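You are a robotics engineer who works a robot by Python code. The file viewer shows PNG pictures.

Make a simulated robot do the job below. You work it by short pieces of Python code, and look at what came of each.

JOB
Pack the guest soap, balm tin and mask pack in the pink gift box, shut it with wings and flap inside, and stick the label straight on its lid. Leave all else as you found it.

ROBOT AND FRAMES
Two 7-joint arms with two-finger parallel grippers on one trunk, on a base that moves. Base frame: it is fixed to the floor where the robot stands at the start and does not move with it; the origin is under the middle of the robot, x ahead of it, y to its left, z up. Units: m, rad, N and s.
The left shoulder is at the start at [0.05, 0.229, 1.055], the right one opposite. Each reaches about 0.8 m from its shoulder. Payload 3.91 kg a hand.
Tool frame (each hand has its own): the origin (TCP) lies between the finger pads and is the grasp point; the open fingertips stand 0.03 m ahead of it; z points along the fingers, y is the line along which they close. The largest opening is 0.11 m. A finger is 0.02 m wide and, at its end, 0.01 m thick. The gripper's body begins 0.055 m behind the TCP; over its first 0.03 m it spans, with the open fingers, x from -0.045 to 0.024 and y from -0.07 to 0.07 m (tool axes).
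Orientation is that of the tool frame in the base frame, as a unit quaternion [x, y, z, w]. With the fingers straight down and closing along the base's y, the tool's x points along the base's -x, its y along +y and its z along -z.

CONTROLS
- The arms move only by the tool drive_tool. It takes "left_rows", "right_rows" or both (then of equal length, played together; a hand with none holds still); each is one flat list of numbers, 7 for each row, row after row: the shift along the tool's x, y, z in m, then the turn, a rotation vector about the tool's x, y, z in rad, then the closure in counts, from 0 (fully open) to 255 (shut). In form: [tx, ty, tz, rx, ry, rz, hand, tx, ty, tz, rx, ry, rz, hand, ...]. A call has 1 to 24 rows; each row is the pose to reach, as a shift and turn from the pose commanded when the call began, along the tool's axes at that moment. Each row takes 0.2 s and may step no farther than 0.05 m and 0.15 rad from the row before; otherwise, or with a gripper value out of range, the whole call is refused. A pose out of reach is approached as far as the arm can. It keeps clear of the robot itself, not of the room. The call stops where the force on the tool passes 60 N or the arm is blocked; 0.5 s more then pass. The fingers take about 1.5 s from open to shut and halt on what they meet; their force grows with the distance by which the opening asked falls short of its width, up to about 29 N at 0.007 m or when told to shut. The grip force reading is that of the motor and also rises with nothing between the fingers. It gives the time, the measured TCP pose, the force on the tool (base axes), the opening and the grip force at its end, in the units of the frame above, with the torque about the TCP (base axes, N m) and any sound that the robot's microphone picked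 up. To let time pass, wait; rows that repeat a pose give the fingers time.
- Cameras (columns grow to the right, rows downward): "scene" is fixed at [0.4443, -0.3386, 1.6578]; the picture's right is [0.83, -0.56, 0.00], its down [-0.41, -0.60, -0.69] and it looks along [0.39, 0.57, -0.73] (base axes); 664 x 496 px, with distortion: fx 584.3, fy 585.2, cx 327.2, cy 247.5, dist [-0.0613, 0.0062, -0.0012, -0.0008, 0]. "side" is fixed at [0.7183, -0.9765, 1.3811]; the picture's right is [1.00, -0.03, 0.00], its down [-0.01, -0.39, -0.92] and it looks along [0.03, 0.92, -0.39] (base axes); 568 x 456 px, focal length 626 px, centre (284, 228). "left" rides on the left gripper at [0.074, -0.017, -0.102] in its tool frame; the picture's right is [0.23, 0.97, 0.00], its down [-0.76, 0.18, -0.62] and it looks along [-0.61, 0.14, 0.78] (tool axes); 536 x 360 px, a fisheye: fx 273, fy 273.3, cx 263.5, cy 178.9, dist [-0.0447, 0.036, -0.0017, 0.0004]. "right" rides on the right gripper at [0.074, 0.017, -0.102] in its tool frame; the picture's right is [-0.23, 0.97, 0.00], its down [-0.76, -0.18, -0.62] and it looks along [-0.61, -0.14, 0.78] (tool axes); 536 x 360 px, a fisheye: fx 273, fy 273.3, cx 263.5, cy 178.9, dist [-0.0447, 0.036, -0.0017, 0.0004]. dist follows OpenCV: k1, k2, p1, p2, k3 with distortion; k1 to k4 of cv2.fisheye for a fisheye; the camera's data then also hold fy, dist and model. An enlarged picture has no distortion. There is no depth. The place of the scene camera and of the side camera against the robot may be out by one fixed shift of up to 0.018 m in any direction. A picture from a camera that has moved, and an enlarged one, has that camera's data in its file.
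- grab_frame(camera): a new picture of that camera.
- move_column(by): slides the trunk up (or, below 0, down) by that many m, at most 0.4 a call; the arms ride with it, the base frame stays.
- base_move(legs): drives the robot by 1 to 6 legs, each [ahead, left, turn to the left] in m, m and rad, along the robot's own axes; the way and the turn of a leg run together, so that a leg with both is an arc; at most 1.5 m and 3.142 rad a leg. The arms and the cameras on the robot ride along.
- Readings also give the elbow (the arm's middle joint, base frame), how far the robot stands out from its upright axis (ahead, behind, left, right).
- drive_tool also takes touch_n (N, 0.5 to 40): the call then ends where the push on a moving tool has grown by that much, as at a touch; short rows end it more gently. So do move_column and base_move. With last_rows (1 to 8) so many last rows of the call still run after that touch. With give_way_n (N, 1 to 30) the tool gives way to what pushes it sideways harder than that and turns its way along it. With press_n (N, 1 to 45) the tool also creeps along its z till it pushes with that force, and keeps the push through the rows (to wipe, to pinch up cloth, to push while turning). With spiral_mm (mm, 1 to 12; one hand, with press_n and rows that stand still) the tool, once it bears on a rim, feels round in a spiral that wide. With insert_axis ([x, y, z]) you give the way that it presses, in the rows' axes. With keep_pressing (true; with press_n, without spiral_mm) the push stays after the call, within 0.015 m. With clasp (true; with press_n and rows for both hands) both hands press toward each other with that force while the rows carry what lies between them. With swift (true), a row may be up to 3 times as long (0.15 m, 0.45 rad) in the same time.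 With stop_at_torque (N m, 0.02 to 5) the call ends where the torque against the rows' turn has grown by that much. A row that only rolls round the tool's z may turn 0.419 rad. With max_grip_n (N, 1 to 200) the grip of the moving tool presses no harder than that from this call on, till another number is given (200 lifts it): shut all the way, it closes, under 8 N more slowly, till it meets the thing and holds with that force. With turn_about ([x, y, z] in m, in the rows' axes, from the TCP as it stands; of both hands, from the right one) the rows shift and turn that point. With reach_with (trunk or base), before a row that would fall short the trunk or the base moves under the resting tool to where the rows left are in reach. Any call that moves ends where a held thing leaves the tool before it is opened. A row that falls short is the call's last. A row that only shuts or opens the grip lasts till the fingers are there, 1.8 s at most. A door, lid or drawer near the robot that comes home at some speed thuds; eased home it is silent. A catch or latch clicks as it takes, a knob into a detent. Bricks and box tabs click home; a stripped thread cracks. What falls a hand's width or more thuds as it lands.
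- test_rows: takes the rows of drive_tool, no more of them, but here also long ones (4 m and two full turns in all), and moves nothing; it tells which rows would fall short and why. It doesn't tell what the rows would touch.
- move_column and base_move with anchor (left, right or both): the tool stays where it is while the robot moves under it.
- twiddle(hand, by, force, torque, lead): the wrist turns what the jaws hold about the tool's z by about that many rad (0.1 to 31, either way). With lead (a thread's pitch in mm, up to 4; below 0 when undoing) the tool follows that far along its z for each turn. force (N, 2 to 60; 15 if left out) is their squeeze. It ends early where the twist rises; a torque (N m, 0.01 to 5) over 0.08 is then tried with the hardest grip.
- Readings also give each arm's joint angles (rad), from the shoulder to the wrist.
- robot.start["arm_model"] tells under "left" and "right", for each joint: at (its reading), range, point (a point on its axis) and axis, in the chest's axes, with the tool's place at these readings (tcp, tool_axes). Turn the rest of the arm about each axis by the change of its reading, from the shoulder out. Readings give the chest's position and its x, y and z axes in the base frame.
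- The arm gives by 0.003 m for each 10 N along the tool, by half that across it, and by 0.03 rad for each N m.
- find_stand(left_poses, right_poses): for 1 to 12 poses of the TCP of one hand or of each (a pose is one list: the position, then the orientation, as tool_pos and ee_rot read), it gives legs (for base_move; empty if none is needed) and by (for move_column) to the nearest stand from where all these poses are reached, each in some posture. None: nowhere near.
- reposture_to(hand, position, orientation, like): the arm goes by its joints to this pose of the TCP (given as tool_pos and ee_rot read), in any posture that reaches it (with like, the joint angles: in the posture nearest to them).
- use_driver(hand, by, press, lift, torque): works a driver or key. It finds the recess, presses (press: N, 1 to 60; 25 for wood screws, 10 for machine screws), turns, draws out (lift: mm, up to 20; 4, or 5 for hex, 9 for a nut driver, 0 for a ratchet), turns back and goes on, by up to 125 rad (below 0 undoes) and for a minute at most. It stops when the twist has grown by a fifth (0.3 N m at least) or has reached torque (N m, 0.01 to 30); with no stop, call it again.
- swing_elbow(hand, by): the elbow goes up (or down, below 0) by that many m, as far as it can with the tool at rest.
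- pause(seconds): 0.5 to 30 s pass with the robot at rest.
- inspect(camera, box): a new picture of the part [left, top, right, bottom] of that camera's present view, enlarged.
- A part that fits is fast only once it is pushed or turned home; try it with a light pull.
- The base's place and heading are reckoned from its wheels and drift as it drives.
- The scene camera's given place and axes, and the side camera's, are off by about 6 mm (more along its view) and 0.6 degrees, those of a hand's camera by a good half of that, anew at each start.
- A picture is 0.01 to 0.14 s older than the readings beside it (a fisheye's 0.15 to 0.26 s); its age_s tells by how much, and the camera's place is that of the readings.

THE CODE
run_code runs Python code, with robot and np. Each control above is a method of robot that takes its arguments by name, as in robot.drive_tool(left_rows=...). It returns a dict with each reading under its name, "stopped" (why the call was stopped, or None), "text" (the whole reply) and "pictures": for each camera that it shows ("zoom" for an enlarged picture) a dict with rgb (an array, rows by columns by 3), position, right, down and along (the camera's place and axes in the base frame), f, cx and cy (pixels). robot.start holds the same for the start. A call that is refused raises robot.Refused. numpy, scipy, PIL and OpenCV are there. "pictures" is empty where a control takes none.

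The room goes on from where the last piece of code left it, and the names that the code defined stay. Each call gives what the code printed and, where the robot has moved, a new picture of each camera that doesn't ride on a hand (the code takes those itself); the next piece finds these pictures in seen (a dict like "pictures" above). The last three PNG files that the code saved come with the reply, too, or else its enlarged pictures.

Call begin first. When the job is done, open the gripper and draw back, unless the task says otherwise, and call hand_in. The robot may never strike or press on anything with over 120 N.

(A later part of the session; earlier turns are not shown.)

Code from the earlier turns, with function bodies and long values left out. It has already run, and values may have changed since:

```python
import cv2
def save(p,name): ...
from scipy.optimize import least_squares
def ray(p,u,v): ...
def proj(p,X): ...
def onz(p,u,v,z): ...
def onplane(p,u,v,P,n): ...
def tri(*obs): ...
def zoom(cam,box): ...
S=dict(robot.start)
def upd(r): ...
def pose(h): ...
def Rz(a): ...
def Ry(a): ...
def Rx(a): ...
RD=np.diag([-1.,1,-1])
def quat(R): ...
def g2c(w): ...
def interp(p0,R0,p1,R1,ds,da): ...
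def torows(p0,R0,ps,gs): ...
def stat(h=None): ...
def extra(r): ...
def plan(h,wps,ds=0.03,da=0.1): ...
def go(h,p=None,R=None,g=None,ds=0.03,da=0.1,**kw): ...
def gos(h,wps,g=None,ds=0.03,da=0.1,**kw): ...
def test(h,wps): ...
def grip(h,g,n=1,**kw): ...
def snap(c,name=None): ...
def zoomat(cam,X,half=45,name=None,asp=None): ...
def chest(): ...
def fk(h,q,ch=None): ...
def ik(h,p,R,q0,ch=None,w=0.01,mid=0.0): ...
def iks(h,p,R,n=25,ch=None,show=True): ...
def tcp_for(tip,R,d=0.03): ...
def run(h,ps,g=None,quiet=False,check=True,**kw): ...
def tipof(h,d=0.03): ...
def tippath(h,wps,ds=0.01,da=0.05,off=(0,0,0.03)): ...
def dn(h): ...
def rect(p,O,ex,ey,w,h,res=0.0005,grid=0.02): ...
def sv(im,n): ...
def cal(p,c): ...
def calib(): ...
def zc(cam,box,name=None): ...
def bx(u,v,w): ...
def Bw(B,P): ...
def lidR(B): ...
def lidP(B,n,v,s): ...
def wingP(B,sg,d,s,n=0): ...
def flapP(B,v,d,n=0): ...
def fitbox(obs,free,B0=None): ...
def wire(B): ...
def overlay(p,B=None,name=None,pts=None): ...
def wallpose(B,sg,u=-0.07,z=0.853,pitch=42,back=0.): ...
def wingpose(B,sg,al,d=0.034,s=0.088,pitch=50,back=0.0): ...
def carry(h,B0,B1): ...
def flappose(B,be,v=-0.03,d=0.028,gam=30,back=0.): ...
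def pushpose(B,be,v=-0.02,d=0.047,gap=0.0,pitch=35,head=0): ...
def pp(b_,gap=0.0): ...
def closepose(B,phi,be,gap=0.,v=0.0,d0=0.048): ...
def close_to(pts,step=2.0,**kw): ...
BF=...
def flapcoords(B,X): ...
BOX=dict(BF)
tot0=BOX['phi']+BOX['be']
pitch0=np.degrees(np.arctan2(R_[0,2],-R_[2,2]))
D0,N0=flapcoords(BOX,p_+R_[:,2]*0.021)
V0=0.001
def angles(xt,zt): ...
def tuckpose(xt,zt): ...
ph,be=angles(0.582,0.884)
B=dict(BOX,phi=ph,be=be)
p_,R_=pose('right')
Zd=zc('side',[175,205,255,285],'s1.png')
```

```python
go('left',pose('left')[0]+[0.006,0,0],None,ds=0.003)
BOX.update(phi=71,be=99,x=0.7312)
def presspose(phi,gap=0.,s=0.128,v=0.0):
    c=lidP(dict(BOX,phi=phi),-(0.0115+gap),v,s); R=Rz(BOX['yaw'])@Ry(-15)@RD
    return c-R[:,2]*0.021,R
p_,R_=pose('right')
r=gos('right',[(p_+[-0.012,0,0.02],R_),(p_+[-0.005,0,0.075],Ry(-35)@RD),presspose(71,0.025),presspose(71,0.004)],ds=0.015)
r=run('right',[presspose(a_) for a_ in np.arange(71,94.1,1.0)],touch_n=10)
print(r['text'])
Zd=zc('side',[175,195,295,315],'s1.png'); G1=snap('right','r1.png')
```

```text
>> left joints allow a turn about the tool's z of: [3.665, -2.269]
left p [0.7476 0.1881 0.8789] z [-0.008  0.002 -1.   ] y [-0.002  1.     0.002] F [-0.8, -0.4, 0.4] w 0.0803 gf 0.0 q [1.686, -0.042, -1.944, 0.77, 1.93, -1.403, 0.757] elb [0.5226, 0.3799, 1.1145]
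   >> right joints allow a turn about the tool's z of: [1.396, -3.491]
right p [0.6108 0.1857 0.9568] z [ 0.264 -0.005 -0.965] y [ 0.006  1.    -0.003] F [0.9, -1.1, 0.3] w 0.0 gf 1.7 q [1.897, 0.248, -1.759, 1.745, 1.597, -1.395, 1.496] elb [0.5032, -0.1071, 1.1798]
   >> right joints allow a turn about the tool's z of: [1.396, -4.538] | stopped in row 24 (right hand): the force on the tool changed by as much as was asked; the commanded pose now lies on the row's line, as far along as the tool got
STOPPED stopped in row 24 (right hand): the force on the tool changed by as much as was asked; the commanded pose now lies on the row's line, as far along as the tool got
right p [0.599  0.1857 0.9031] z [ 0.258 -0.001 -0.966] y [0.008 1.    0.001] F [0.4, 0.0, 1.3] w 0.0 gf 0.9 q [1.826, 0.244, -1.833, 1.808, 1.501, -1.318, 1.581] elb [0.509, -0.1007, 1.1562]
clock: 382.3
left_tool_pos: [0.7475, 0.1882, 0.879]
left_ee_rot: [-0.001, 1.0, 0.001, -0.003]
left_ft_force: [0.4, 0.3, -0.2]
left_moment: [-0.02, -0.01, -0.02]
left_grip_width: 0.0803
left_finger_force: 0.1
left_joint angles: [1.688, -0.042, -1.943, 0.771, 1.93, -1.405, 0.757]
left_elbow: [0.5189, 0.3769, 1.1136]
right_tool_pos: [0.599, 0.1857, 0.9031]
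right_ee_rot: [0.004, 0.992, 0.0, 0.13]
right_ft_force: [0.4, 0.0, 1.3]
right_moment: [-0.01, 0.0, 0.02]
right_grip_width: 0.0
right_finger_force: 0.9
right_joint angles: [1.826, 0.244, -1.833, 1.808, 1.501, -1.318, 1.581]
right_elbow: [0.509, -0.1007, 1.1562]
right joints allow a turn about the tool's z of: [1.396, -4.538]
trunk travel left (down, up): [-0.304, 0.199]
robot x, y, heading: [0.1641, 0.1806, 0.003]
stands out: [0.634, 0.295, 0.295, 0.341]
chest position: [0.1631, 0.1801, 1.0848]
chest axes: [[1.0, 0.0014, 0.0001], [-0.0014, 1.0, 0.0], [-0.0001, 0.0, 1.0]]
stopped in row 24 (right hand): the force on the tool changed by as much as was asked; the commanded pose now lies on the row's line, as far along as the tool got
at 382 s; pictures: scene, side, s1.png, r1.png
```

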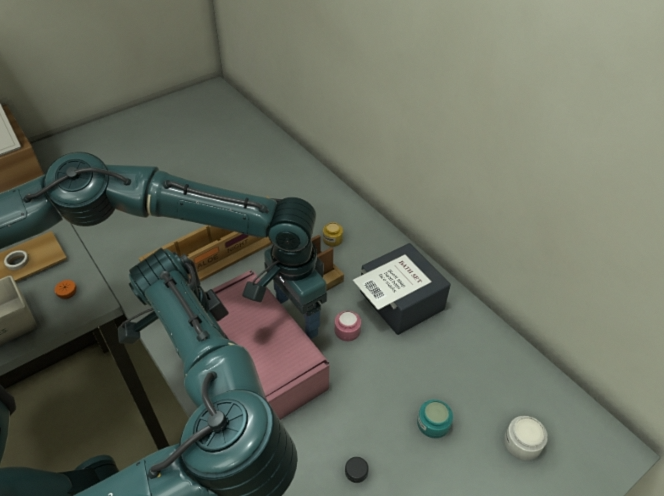

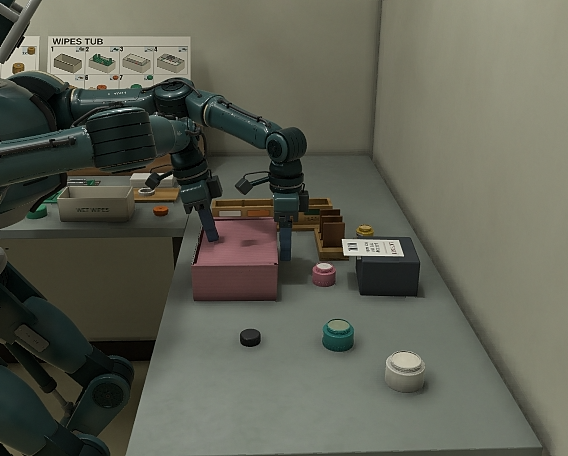

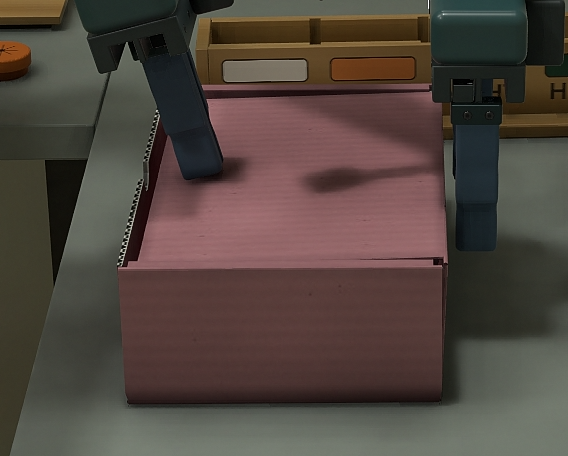

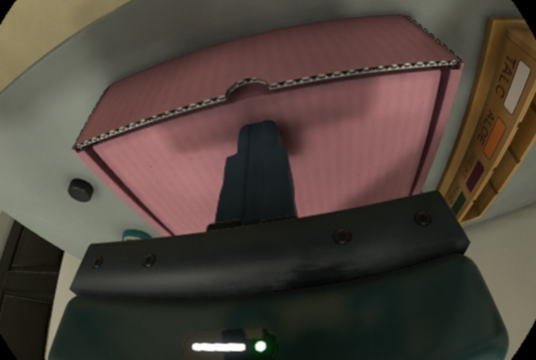

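```python
go('right',pose('right')[0]+[0,0,0.06],None,ds=0.01)
gos('left',[(pose('left')[0]+[0.003,0,0.09],None),([0.70,0.36,1.03],Rz(-15)@Ry(-20)@RD)],ds=0.02)
go('right',[0.58,-0.08,1.0],Rz(20)@Ry(-30)@RD)
Zd=zc('side',[175,195,295,315],'s1.png')
r=upd(robot.pause(seconds=15))
Zd2=zc('side',[175,195,295,315],'s2.png')
Zs=zc('scene',[150,250,350,450],'s3.png')
```

```text
>> right joints allow a turn about the tool's z of: [1.396, -3.665]
right p [0.5968 0.185  0.9625] z [ 0.256  0.001 -0.967] y [0.004 1.    0.002] F [0.5, -0.3, 0.3] w 0.0 gf 1.2 q [1.906, 0.262, -1.735, 1.792, 1.611, -1.414, 1.529] elb [0.5026, -0.1093, 1.1837]
   >> left joints allow a turn about the tool's z of: [3.665, -2.443]
left p [0.7004 0.3587 1.0295] z [ 0.326 -0.091 -0.941] y [ 0.26   0.966 -0.003] F [-0.1, 0.3, -0.5] w 0.0803 gf 0.0 q [2.089, 0.702, -1.897, 1.642, 1.758, -1.285, 0.642] elb [0.4348, 0.5947, 1.2028]
   >> right joints allow a turn about the tool's z of: [2.269, -3.491]
right p [ 0.5814 -0.0782  1.0002] z [ 0.476  0.179 -0.861] y [-0.346  0.938  0.004] F [-0.4, 0.6, 0.4] w 0.0 gf 1.5 q [1.991, 1.316, -1.735, 2.267, 1.503, -1.251, 0.637] elb [0.3037, -0.3409, 1.1235]
at 405 s; pictures: scene, side, s1.png, s2.png, s3.png
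```

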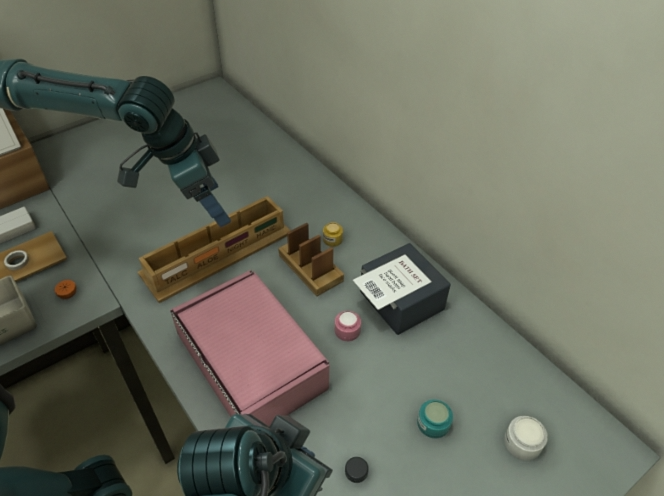

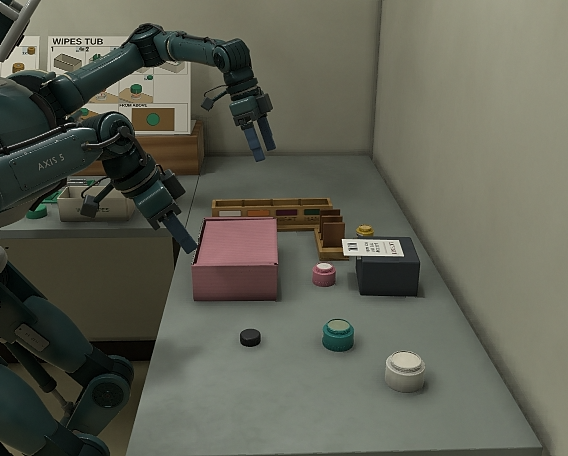

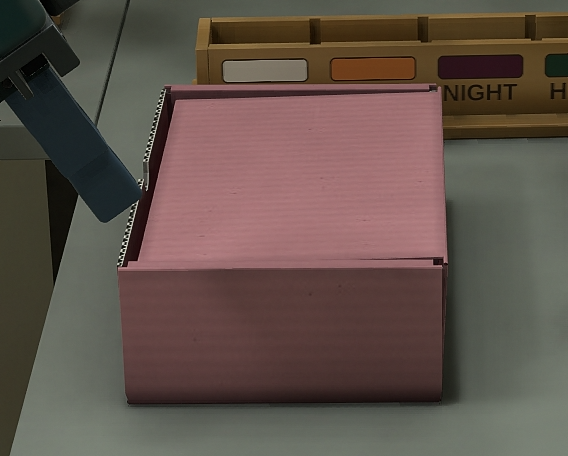

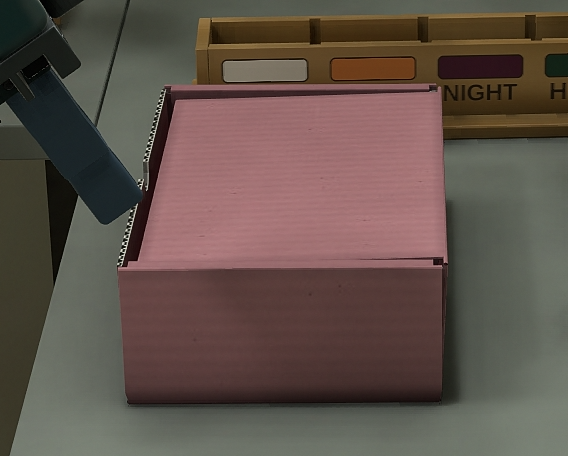

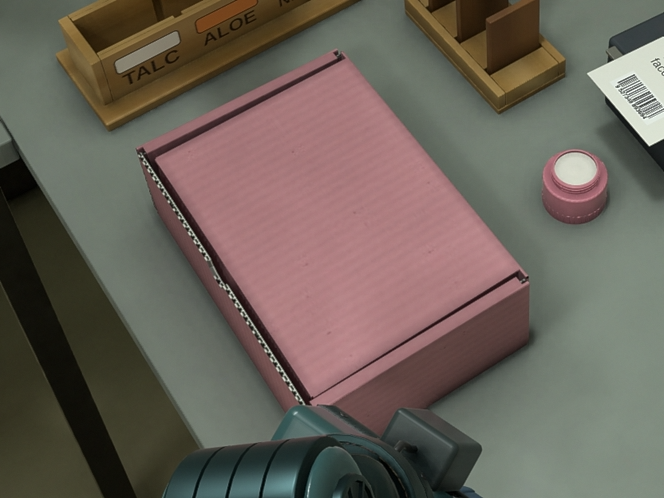

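```python
r=go('left',[0.80,0.20,0.99],Rz(-22)@Ry(-25)@RD,g=0,ds=0.02)
LB1=zoomat('left',[0.91,0.14,0.876],85,'l1.png')
Zd=zc('side',[325,220,425,305],'s1.png')
Zs=zc('scene',[335,235,455,345],'s2.png')
```

```text
>> left joints allow a turn about the tool's z of: [3.491, -2.443]
left p [0.8002 0.2001 0.991 ] z [ 0.395 -0.156 -0.905] y [0.372 0.928 0.003] F [0.5, 0.2, -0.1] w 0.1103 gf 0.0 q [1.864, 0.159, -1.848, 1.042, 1.728, -1.136, 0.504] elb [0.5073, 0.4367, 1.1656]
at 407 s; pictures: scene, side, l1.png, s1.png, s2.png
```

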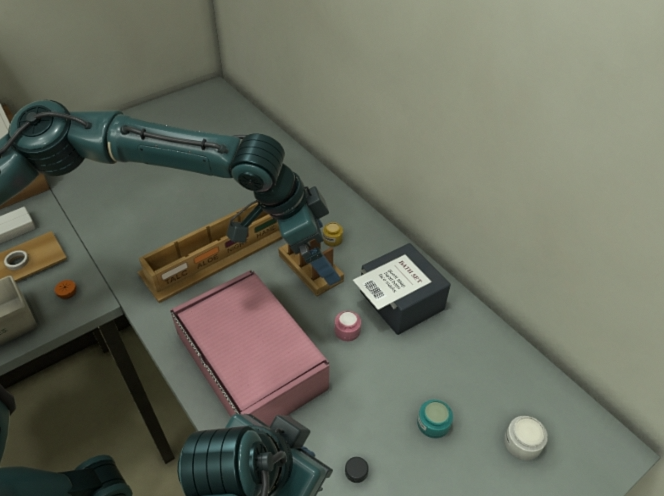

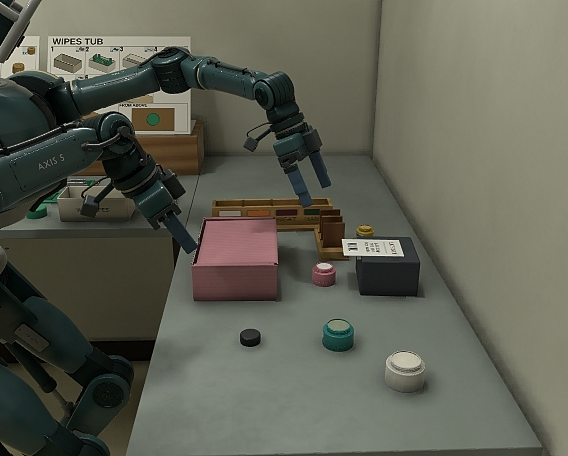

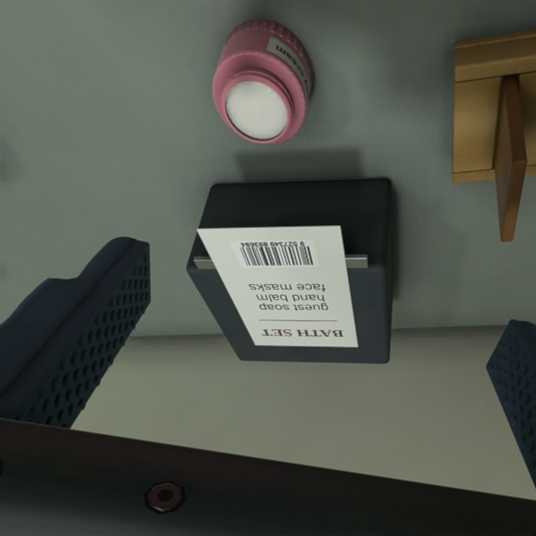

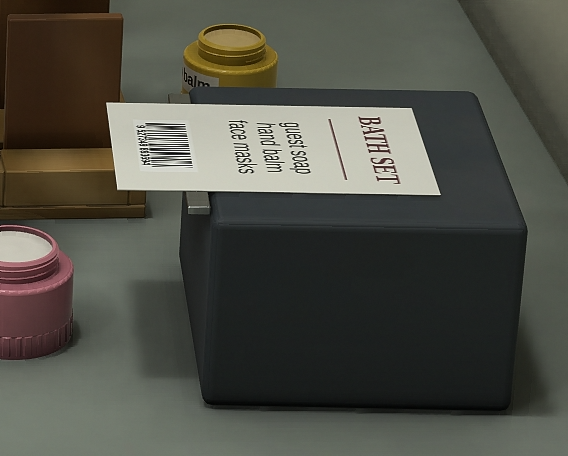

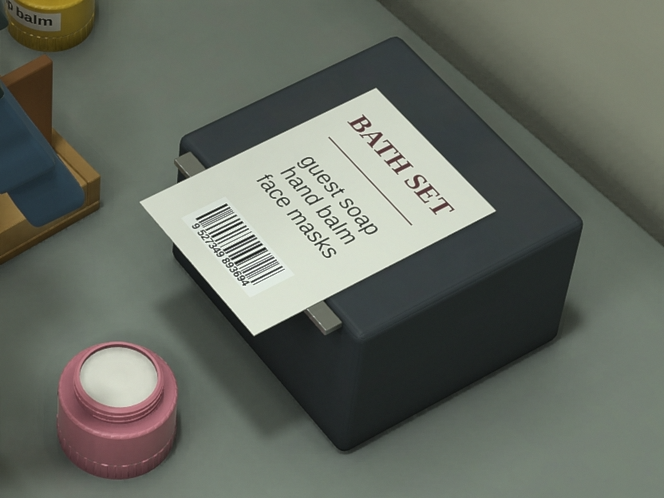

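```python
LO={'NL':[(LB1,340,225),(Zd,106,102),(Zs,139,202)],'NR':[(LB1,196,229),(Zd,117,189),(Zs,253,336)],'FR':[(LB1,254,345),(Zd,440,195),(Zs,495,211)],'FL':[(LB1,358,347),(Zd,412,108),(Zs,376,88)],
'barR':[(LB1,193,259),(Zd,188,206),(Zs,326,331)],'dispNR':[(Zd,213,226),(Zs,358,336)]}
LP={}
for k,o in LO.items():
    X,e=tri(*o); LP[k]=X; print(k,X,e)
lc=np.mean([LP[k] for k in('NL','NR','FR','FL')],0); d=LP['FR']+LP['FL']-LP['NL']-LP['NR']; lyaw=np.degrees(np.arctan2(d[1],d[0]))
print(lc,lyaw,np.linalg.norm(d)/2,np.linalg.norm(LP['NL']-LP['NR']))
def flat(head,pitch):
    # fingers close vertically, camera on the right side
    z=np.array([1.,0,0]); x=np.array([0,-1.,0]); y=np.cross(z,x)
    return Rz(head)@Ry(pitch)@np.stack([x,y,z],1)
RF=flat(40,6); tipL=np.array([0.874,0.135,0.877])
print(RF)
t=test('right',[([0.66,-0.08,1.0],flat(35,30)),(tcp_for(tipL,RF,0.09)+[0,0,0.04],RF),(tcp_for(tipL,RF,0.09),RF),(tcp_for(tipL,RF),RF),(tcp_for(tipL,RF)+[0,0,0.08],RF),(tcp_for([0.62,0.17,0.98],RF),RF),(tcp_for([0.62,0.17,0.89],RF),RF)])
q=np.array(S['right_joint angles'])
for tp in ([0.78,0.05,0.95],tipL,[0.62,0.17,0.89]):
    q,e,pts=ik('right',tcp_for(tp,RF),RF,q,w=0.02,mid=0.01); print(np.round(q,2),'%.4f'%e,np.round(pts[3],2),np.round(pts[5],2))
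```

```text
NL [0.8606 0.1805 0.8759] [0.0028 0.0013 0.0016]
NR [0.8563 0.1045 0.8762] [0.0022 0.0011 0.0012]
FR [0.9703 0.0977 0.8762] [0.0028 0.0012 0.0018]
FL [0.9755 0.1742 0.8755] [0.0027 0.0013 0.0015]
barR [0.88   0.0914 0.8752] [0.0028 0.0013 0.0015]
dispNR [0.8902 0.085  0.8721] [0.0013 0.0013]
[0.915675 0.139225 0.87595 ] -3.2754777891349898 0.11463745025077984 0.07612213869827884
[[ 0.64278761 -0.08007345  0.76184797]
 [-0.76604444 -0.0671896   0.63926635]
 [ 0.         -0.9945219  -0.10452846]]
every row is in reach
[ 1.08  0.95 -1.29  1.77  0.11 -0.1  -0.4 ] 0.0002 [ 0.39 -0.29  1.  ] [ 0.61 -0.09  0.97]
[ 1.04  0.47 -1.25  1.18  0.03  0.04 -0.49] 0.0000 [ 0.46 -0.17  0.95] [ 0.71 -0.01  0.9 ]
[ 0.52  0.75 -1.1   2.23 -0.35 -0.59 -0.43] 0.0001 [ 0.34 -0.25  0.88] [0.45 0.03 0.91]
at 407 s; pictures: scene, side
```

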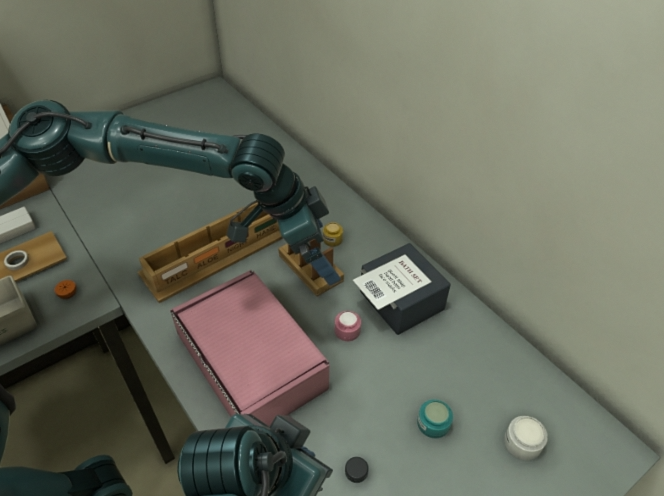

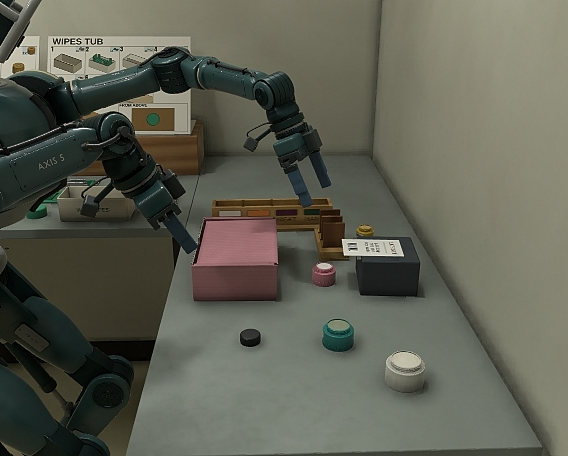

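```python
go('left',[0.79,0.26,1.03],Rz(-35)@Ry(-25)@RD,ds=0.02)
RF=flat(40,4); tipL=np.array([0.873,0.128,0.876])
r=gos('right',[([0.70,-0.05,1.02],flat(45,30)),(tcp_for(tipL+[0,-0.045,0.07],RF),RF)],g=g2c(0.03),ds=0.02,da=0.08)
q=np.array(S['right_joint angles'])
for tp in (tipL+[0,-0.045,0],tipL,tipL+[0,0,0.06]):
    q,e,pts=ik('right',tcp_for(tp,RF),RF,q,w=0.02,mid=0.0); print(np.round(q,2),'%.4f'%e,np.round(pts[3],2),np.round(pts[5],2))
G1=snap('right','r1.png'); G2=snap('left','l1.png')
```

```text
>> left joints allow a turn about the tool's z of: [3.142, -2.967]
left p [0.7912 0.2602 1.0304] z [ 0.348 -0.239 -0.906] y [0.574 0.819 0.004] F [-0.7, 0.0, -0.2] w 0.1103 gf 0.0 q [1.892, 0.358, -1.747, 1.14, 1.796, -1.211, 0.164] elb [0.494, 0.4994, 1.1729]
   >> right joints allow a turn about the tool's z of: [5.061, -1.222]
   >> right joints allow a turn about the tool's z of: [6.109, -0.698]
right p [0.8492 0.0639 0.946 ] z [ 0.765  0.641 -0.07 ] y [-0.053 -0.046 -0.998] F [-0.1, -0.2, 0.0] w 0.03 gf 0.1 q [1.035, 0.607, -1.082, 1.325, 1.829, -0.147, -2.29] elb [0.4448, -0.2124, 0.9571]
[ 0.79  0.45 -0.77  1.19  1.96 -0.28 -2.74] 0.0001 [ 0.43 -0.17  0.89] [ 0.7  -0.06  0.89]
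[ 0.86  0.4  -0.91  1.18  1.91 -0.17 -2.63] 0.0000 [ 0.44 -0.16  0.9 ] [ 0.7  -0.01  0.89]
[ 0.89  0.41 -0.81  1.3   1.32 -0.28 -2.04] 0.0002 [ 0.45 -0.16  0.91] [ 0.7  -0.01  0.95]
at 417 s; pictures: scene, side, r1.png, l1.png
```

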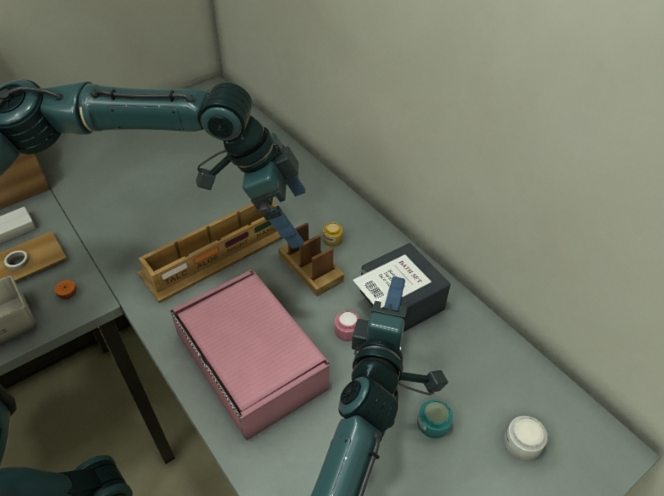

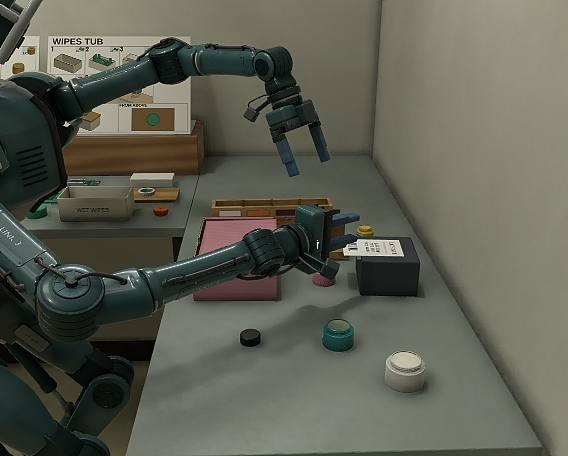

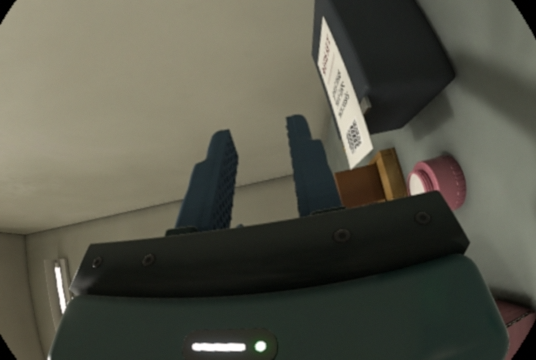

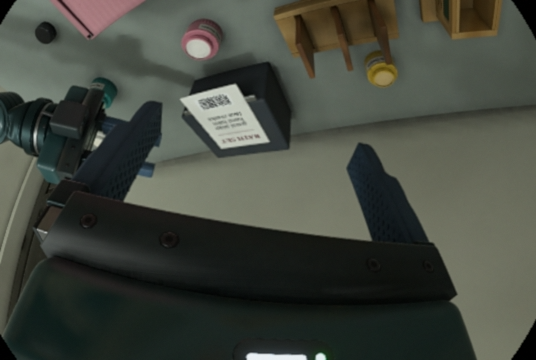

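```python
r=upd(robot.swing_elbow(hand='right',by=0.17)); extra(r); stat('right')
t=test('right',[(tcp_for(tipL+[0,-0.045,0.0],RF),RF),(tcp_for(tipL,RF),RF),(tcp_for(tipL+[0,0,0.07],RF),RF),(tcp_for([0.62,0.17,0.98],RF),RF),(tcp_for([0.62,0.17,0.89],RF),RF)])
```

```text
>> right hand out of reach, approached as far as the arm can: row 1
right p [0.8495 0.0642 0.946 ] z [ 0.765  0.641 -0.07 ] y [-0.053 -0.046 -0.998] F [0.4, -0.2, 0.1] w 0.03 gf 0.2 q [1.14, 0.642, -1.265, 1.323, 2.454, -0.063, -2.798] elb [0.4528, -0.2195, 0.9814]
every row is in reach
at 418 s; pictures: scene, side
```

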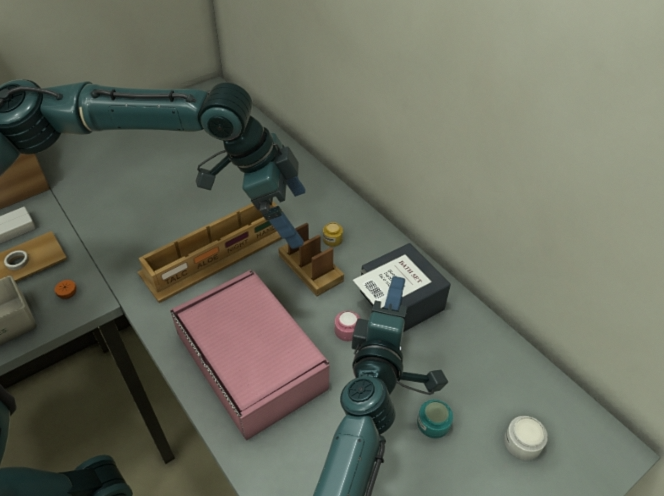

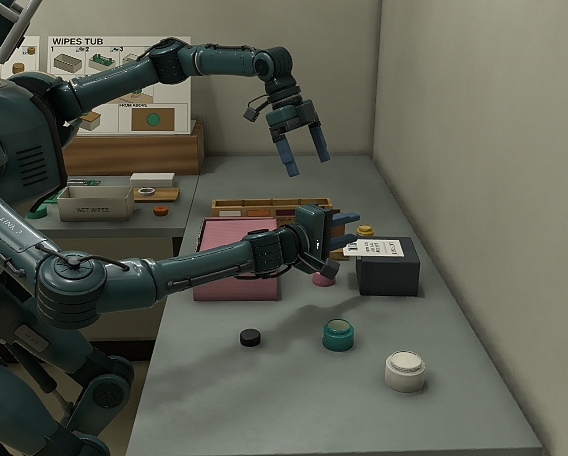

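```python
P0=tcp_for(tipL+[-0.02,-0.065,0.10],RF)
for seed in ([1.8,0.65,-2.2,1.35,1.3,0.55,-1.3],[1.8,0.65,-2.2,1.35,-1.8,-0.55,1.8]):
    q=np.array(seed); print('--')
    for tp in (P0+RF[:,2]*0.03,tipL+[0,-0.045,0],tipL,tipL+[0,0,0.06],[0.75,0.15,0.97],[0.62,0.17,0.96],[0.62,0.17,0.89]):
        q,e,pts=ik('right',tcp_for(tp,RF),RF,q,w=0.02,mid=0.0); print(np.round(q,2),'%.4f'%e,np.round(pts[3],2),np.round(pts[5],2))
```

```text
--
[ 1.77  0.68 -2.2   1.46  1.75  0.4  -1.52] 0.0001 [ 0.46 -0.23  1.12] [ 0.68 -0.08  0.99]
[ 1.54  0.5  -2.22  1.19  1.67  0.55 -1.44] 0.0000 [ 0.49 -0.19  1.06] [ 0.7  -0.06  0.89]
[ 1.52  0.42 -2.17  1.18  1.81  0.52 -1.59] 0.0000 [ 0.5  -0.16  1.06] [ 0.7  -0.01  0.89]
[ 1.65  0.48 -2.16  1.3   1.91  0.44 -1.65] 0.0000 [ 0.5  -0.18  1.09] [ 0.7  -0.01  0.95]
[ 1.95  0.55 -2.4   1.91  2.45  0.74 -2.12] 0.0001 [ 0.47 -0.2   1.17] [0.58 0.01 0.99]
[ 1.96  0.54 -2.44  2.35  2.61  1.13 -2.39] 0.0000 [ 0.47 -0.2   1.17] [0.45 0.03 0.98]
[ 1.75  0.48 -2.5   2.22  2.44  1.22 -2.36] 0.0000 [ 0.49 -0.18  1.12] [0.45 0.03 0.91]
--
[ 1.78  0.68 -2.2   1.46 -1.39 -0.4   1.63] 0.0001 [ 0.46 -0.23  1.12] [ 0.68 -0.08  0.99]
[ 1.54  0.5  -2.22  1.19 -1.47 -0.56  1.7 ] 0.0000 [ 0.49 -0.19  1.06] [ 0.7  -0.06  0.89]
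[ 1.52  0.42 -2.18  1.18 -1.33 -0.53  1.55] 0.0000 [ 0.5  -0.16  1.06] [ 0.7  -0.01  0.89]
[ 1.65  0.47 -2.16  1.3  -1.23 -0.44  1.49] 0.0000 [ 0.5  -0.18  1.09] [ 0.7  -0.01  0.95]
[ 1.95  0.55 -2.4   1.91 -0.69 -0.74  1.02] 0.0001 [ 0.47 -0.2   1.17] [0.58 0.01 0.99]
[ 1.96  0.54 -2.45  2.35 -0.53 -1.13  0.75] 0.0000 [ 0.47 -0.2   1.17] [0.45 0.03 0.98]
[ 1.75  0.47 -2.5   2.22 -0.7  -1.22  0.78] 0.0000 [ 0.49 -0.18  1.12] [0.45 0.03 0.91]
at 418 s; pictures: none, as the robot has not moved
```

```python
RF2=flat(40,0)
P1=tcp_for(tipL+[-0.04,-0.10,0.15],RF2)
go('right',P1,RF2,ds=0.02)
q=np.array(S['right_joint angles'])
qb,e,pts=ik('right',P1,RF2,np.array([1.95,0.75,-2.2,1.5,-1.3,-0.5,1.55]),w=0.02); print(np.round(qb,2),e,pts[3])
for s in np.linspace(0,1,7):
    f_=fk('right',q+(qb-q)*s); print(np.round(f_[0],3),np.round(f_[1][:,0],2))
r=upd(robot.reposture_to(hand='right',position=[float(x) for x in P1],orientation=quat(RF2),like=[float(x) for x in qb])); extra(r); stat('right')
```

```text
>> right joints allow a turn about the tool's z of: [5.934, -0.873]
right p [0.8096 0.0086 1.0253] z [0.766 0.643 0.   ] y [ 0.  0. -1.] F [0.3, 0.3, -1.0] w 0.03 gf 0.0 q [1.248, 0.895, -1.29, 1.574, 2.445, -0.056, -2.644] elb [0.4179, -0.2782, 1.0211]
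[ 1.93  0.79 -2.29  1.57 -1.45 -0.45  1.71] 2.9554286636424826e-05 [ 0.43264641 -0.25897516  1.15043491]
[0.81  0.009 1.025] [ 0.64 -0.77 -0.  ]
[0.805 0.027 0.993] [ 0.67 -0.74 -0.02]
[0.811 0.02  0.966] [ 0.61 -0.8  -0.  ]
[ 0.825 -0.001  0.961] [ 0.49 -0.87  0.04]
[ 0.838 -0.016  0.983] [ 0.4  -0.91  0.06]
[ 0.834 -0.011  1.014] [ 0.46 -0.89  0.04]
[0.81  0.009 1.026] [ 0.64 -0.77  0.  ]
right p [0.8102 0.0079 1.0252] z [0.767 0.642 0.002] y [-0.     0.003 -1.   ] F [0.5, 0.6, 0.4] w 0.03 gf 0.1 q [1.859, 0.826, -2.187, 1.573, -1.489, -0.398, 1.693] elb [0.4319, -0.2672, 1.1366]
at 426 s; pictures: scene, side
```

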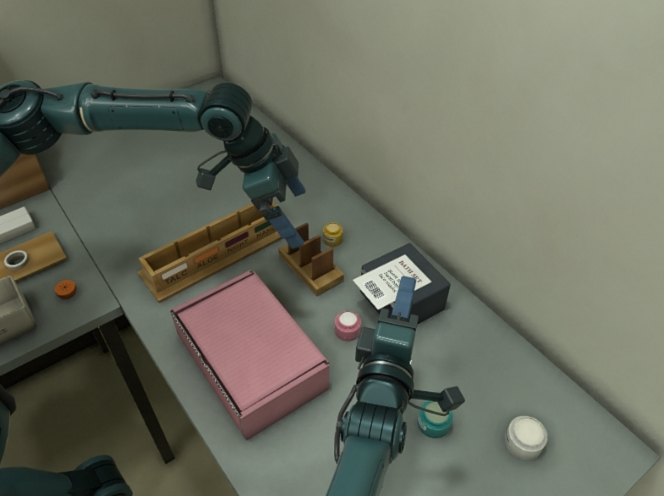

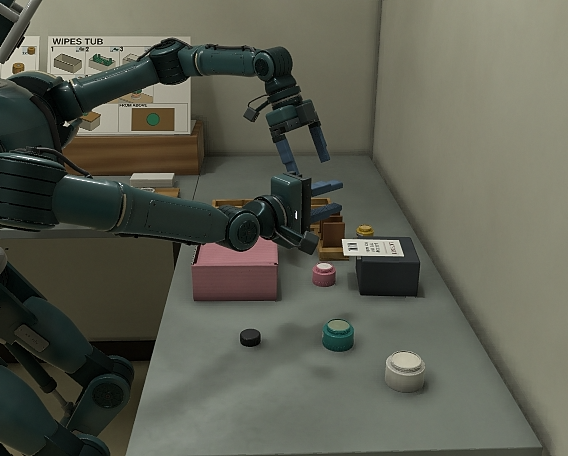

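```python
RF=flat(40,5)
r=gos('right',[(tcp_for(tipL+[-0.006,-0.04,0.05],RF),RF)],ds=0.015)
r=go('right',tcp_for(tipL+[-0.004,-0.04,0.0],RF),RF,ds=0.005,touch_n=3)
G1=zoomat('right',tipL,75,'r1.png'); G2=zoomat('left',tipL+[-0.03,-0.02,0],80,'l1.png')
Zd=zc('side',[240,200,400,340],'s1.png')
print(tipof('right'),tri(*[(G1,*proj(G1,LP['NR'])[0]),(Zd,*proj(Zd,LP['NR'])[0])]),proj(G1,[LP['NR'],LP['NL'],LP['FR']]))
```

```text
>> right joints allow a turn about the tool's z of: [1.396, -4.712]
right p [0.8433 0.0687 0.9285] z [ 0.763  0.641 -0.084] y [-0.062 -0.057 -0.996] F [0.4, -0.3, 0.1] w 0.03 gf 0.1 q [1.602, 0.593, -2.101, 1.332, -1.431, -0.405, 1.587] elb [0.4815, -0.2073, 1.0829]
   >> right joints allow a turn about the tool's z of: [1.222, -4.712]
right p [0.8463 0.069  0.8784] z [ 0.762  0.641 -0.092] y [-0.067 -0.064 -0.996] F [0.0, -0.6, -0.8] w 0.03 gf 0.1 q [1.527, 0.529, -2.152, 1.225, -1.484, -0.489, 1.651] elb [0.4911, -0.1896, 1.0553]
[0.86915494 0.08823444 0.87562731] (array([0.8563, 0.1044, 0.8762]), array([0., 0.])) [[270.40004754 310.96058582]
 [286.01831957 343.57205227]
 [188.56236822 -41.06410869]]
at 430 s; pictures: scene, side, r1.png, l1.png, s1.png
```

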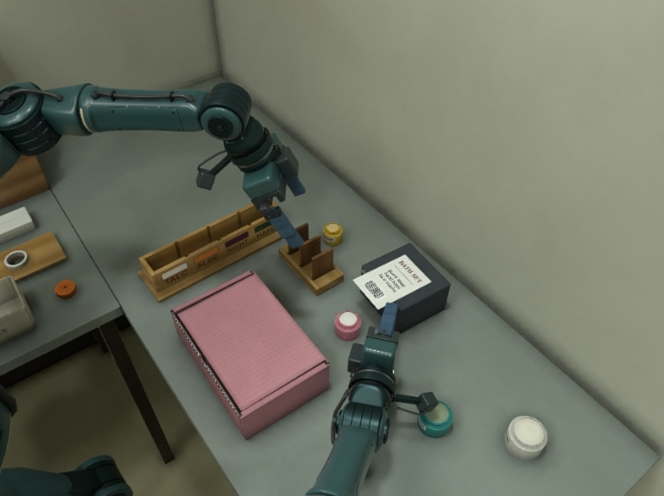

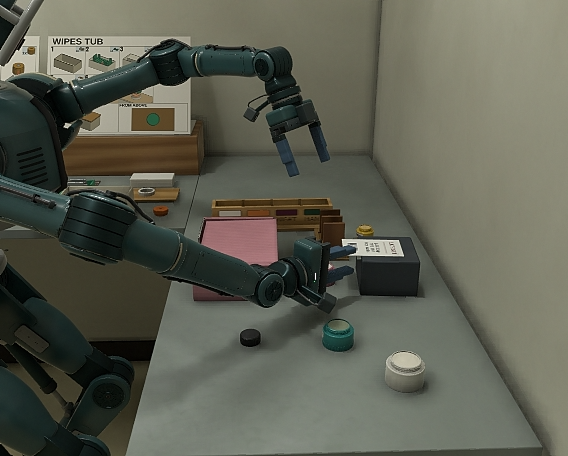

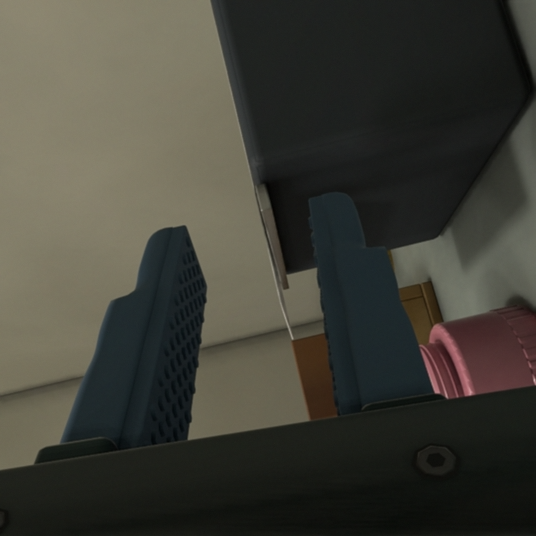

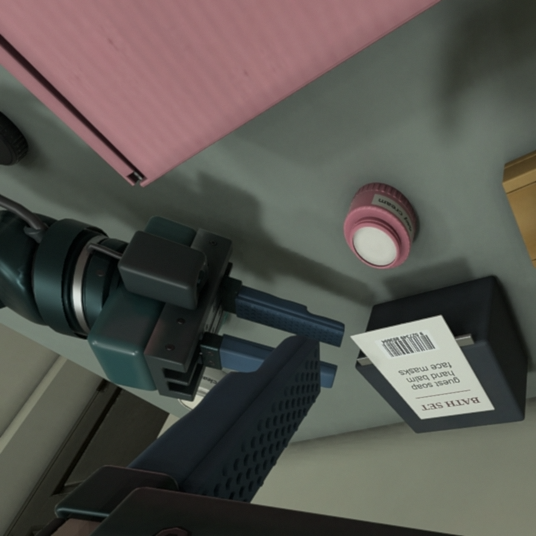

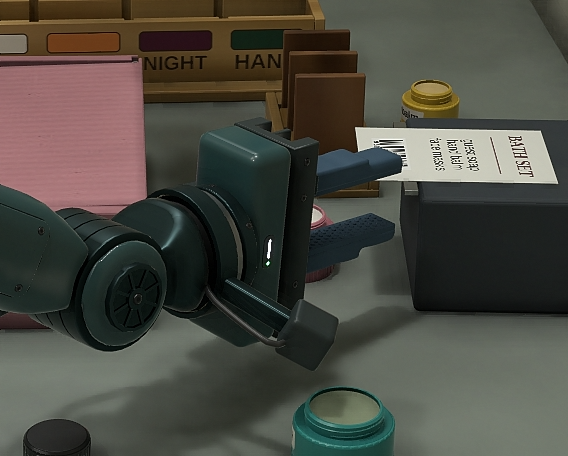

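```python
p_,R_=pose('right'); w_=S['right_grip_width']/2
pts=[p_+R_@np.array([x_,y_,z_]) for y_ in(-w_,w_) for x_,z_ in((0.01,0.026),(0.005,0.03),(-0.005,0.03),(-0.01,0.026),(0.01,-0.01))]
im=np.asarray(G1['rgb']).astype(np.uint8).copy(); im=np.clip(255*(im/255.)**0.6,0,255).astype(np.uint8)
im=cv2.resize(im[150:450,130:430],None,fx=3,fy=3,interpolation=cv2.INTER_CUBIC)
for X in pts+[LP['NR'],LP['NL'],LP['barR']]:
    u,v=proj(G1,X)[0]; cv2.circle(im,(int((u-130+.5)*3),int((v-150+.5)*3)),3,(255,255,0),1)
sv(im,'r1.png')
```

```text
at 430 s; pictures: r1.png
```

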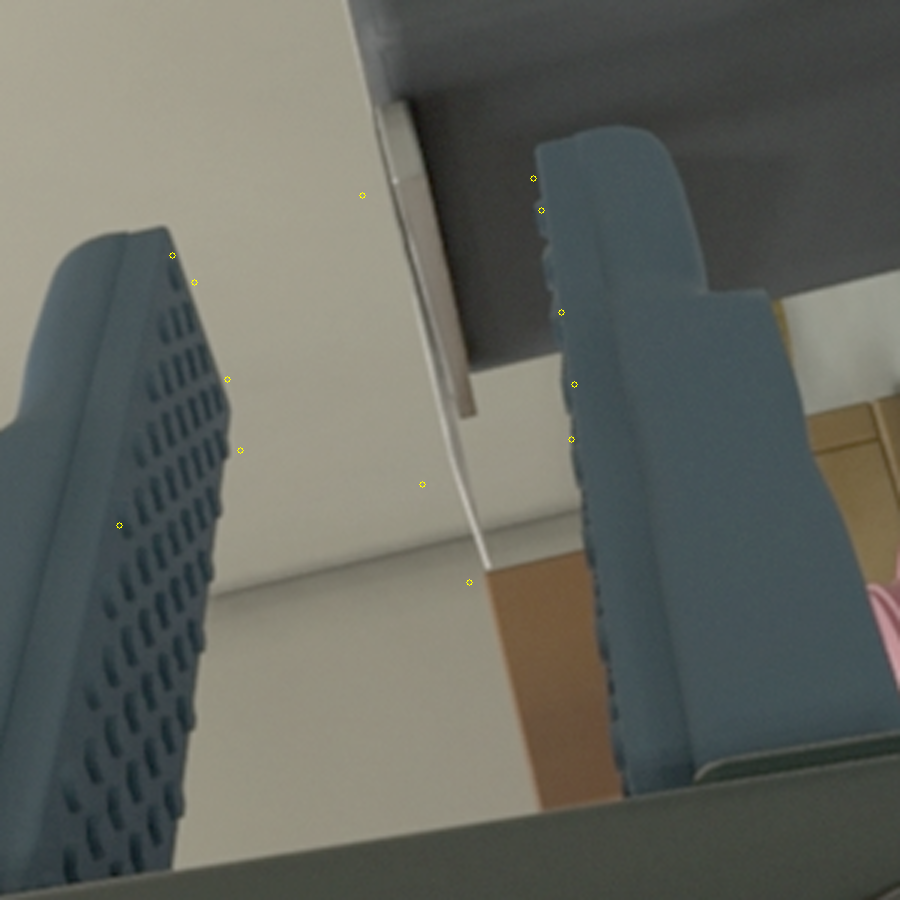

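```python
RF=flat(40,4)
tipL=np.array([0.8725,0.128,0.8728])
r=gos('right',[(tcp_for(tipL+[-0.004,-0.03,0.0],RF),RF),(tcp_for(tipL+[-0.002,-0.012,0],RF),RF),(tcp_for(tipL,RF),RF)],ds=0.004,touch_n=2.5)
G1=zoomat('right',tipL,60,'r1.png'); G2=zoomat('left',tipL+[-0.04,-0.0,0],80,'l1.png')
Zs=zc('scene',[300,240,440,400],'s1.png')
print(tipof('right'))
```

```text
>> right joints allow a turn about the tool's z of: [1.396, -4.538]
right p [0.8488 0.1086 0.8765] z [ 0.762  0.643 -0.073] y [-0.062 -0.04  -0.997] F [0.0, -0.8, 0.1] w 0.03 gf 0.1 q [1.48, 0.45, -2.091, 1.185, -1.393, -0.476, 1.552] elb [0.4998, -0.1649, 1.0432]
[0.87166851 0.12789326 0.87430872]
at 433 s; pictures: scene, side, r1.png, l1.png, s1.png
```

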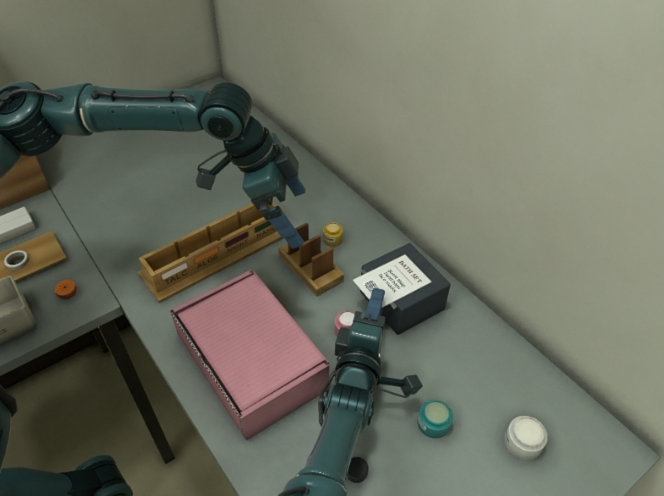

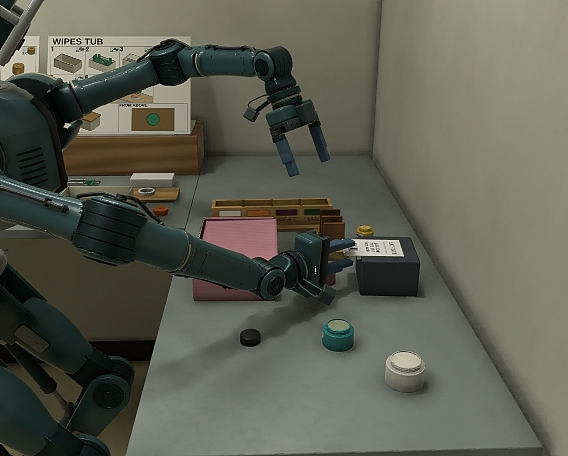

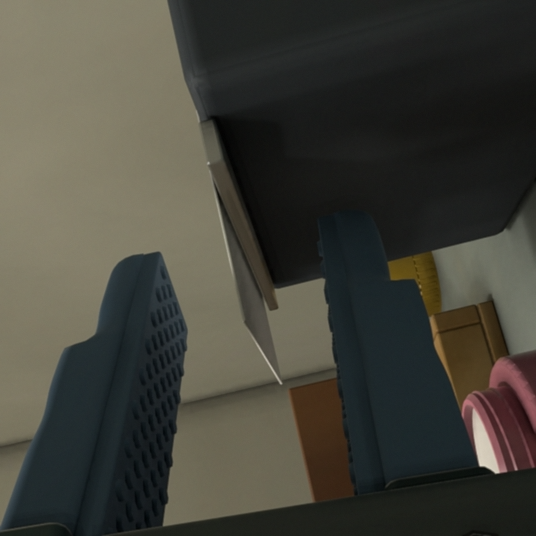

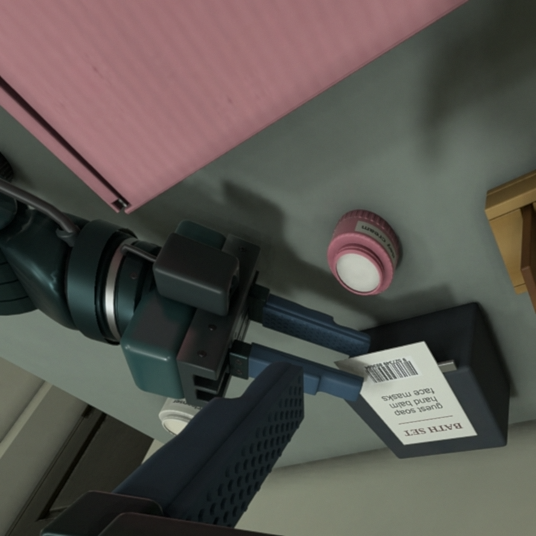

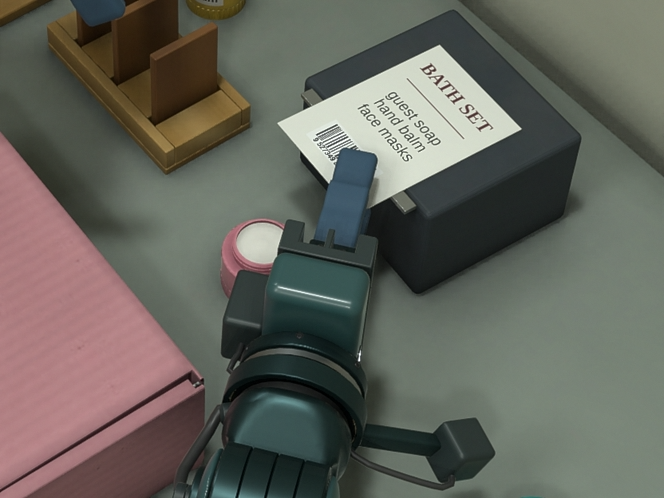

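```python
grip('right',255,3,max_grip_n=200)
PG,RGl=pose('right')
Zd=zc('side',[310,220,425,305],'s1.png')
r=go('right',PG+[0,0,0.010],RGl,ds=0.002,touch_n=12)
Zd=zc('side',[310,215,425,300],'s2.png')
G1=snap('right','r1.png')
```

```text
>> right joints allow a turn about the tool's z of: [1.396, -4.538]
right p [0.8499 0.1071 0.8794] z [ 0.763  0.644 -0.055] y [-0.046 -0.032 -0.998] F [0.7, 0.3, 2.7] w 0.0002 gf 27.7 q [1.475, 0.449, -2.087, 1.182, -1.398, -0.492, 1.55] elb [0.4988, -0.1684, 1.0426]
   >> right joints allow a turn about the tool's z of: [1.396, -4.538]
right p [0.8497 0.1092 0.8857] z [ 0.762  0.644 -0.07 ] y [-0.06  -0.038 -0.998] F [-0.4, -1.2, -0.6] w 0.0002 gf 27.6 q [1.496, 0.461, -2.08, 1.208, -1.374, -0.459, 1.531] elb [0.4968, -0.1739, 1.0507]
at 435 s; pictures: scene, side, s1.png, s2.png, r1.png
```

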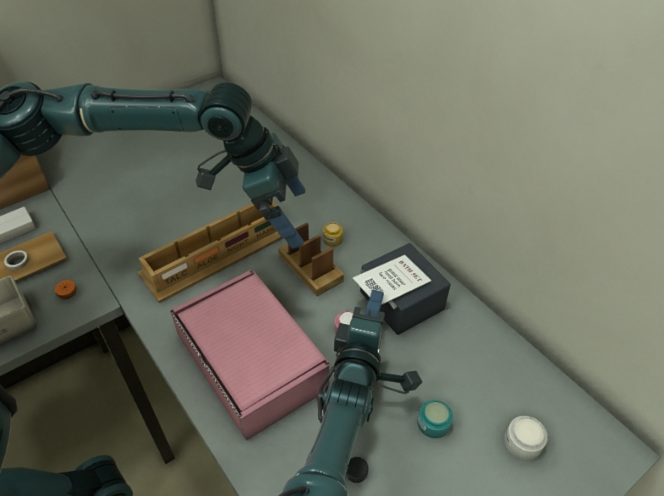

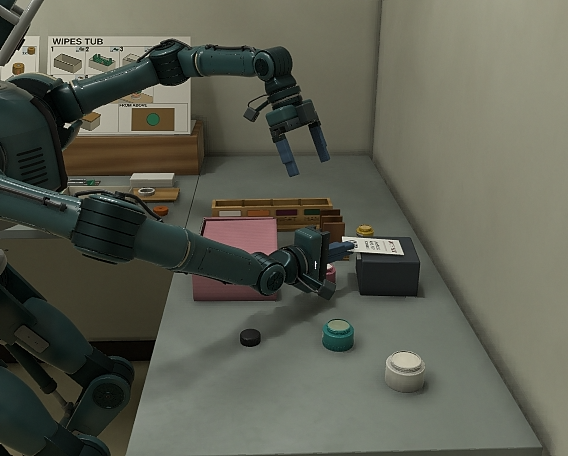

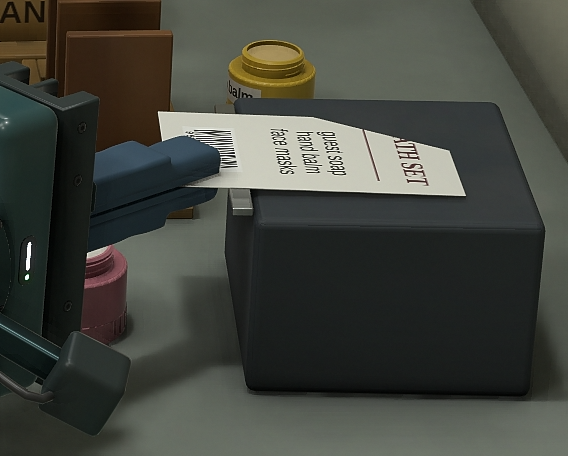

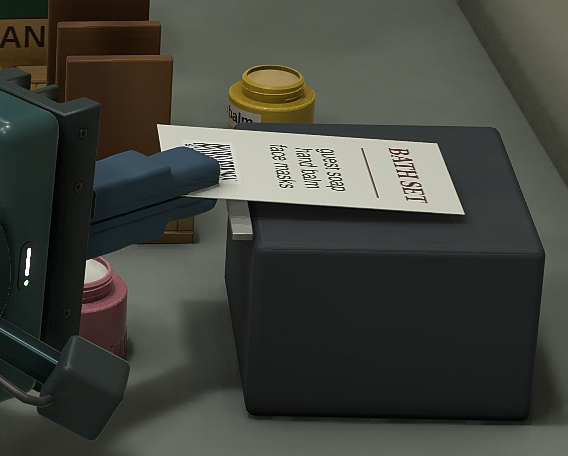

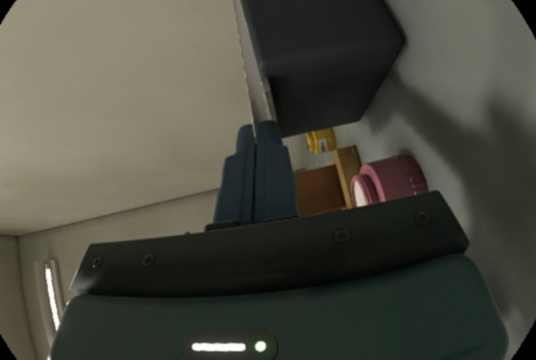

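```python
r=go('right',pose('right')[0]+[0,0,0.04],None,ds=0.005,touch_n=6)
RF0=flat(40,0)
r=gos('right',[(tcp_for([0.865,0.125,0.975],RF0),RF0)],ds=0.01,da=0.03)
go('left',[0.72,0.33,1.10],Rz(-45)@Ry(-25)@RD,ds=0.02)
Zd=zc('side',[310,170,425,265],'s1.png')
Zs=zc('scene',[335,190,475,320],'s2.png')
G2=zoomat('left',tipof('right')+[0.04,0.01,0],60,'l1.png')
```

```text
>> right joints allow a turn about the tool's z of: [6.109, -4.538]
right p [0.8495 0.1092 0.9257] z [ 0.763  0.643 -0.073] y [-0.06  -0.042 -0.997] F [-0.8, -0.5, 0.4] w 0.0002 gf 27.2 q [1.573, 0.497, -2.065, 1.279, -1.304, -0.4, 1.478] elb [0.4953, -0.1818, 1.0706]
   >> right joints allow a turn about the tool's z of: [5.585, -4.538]
right p [0.8418 0.1061 0.9764] z [0.768 0.641 0.002] y [ 0.004 -0.002 -1.   ] F [0.1, -0.3, -0.1] w 0.0002 gf 27.8 q [1.648, 0.552, -2.053, 1.386, -1.196, -0.431, 1.37] elb [0.4867, -0.1975, 1.0931]
   >> left joints allow a turn about the tool's z of: [2.967, -3.316]
left p [0.7181 0.3294 1.1006] z [ 0.301 -0.3   -0.905] y [0.706 0.708 0.   ] F [-0.3, -0.2, -0.2] w 0.1103 gf 0.0 q [2.047, 0.649, -1.691, 1.429, 1.918, -1.353, 0.012] elb [0.446, 0.579, 1.2001]
at 441 s; pictures: scene, side, s1.png, s2.png, l1.png
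```

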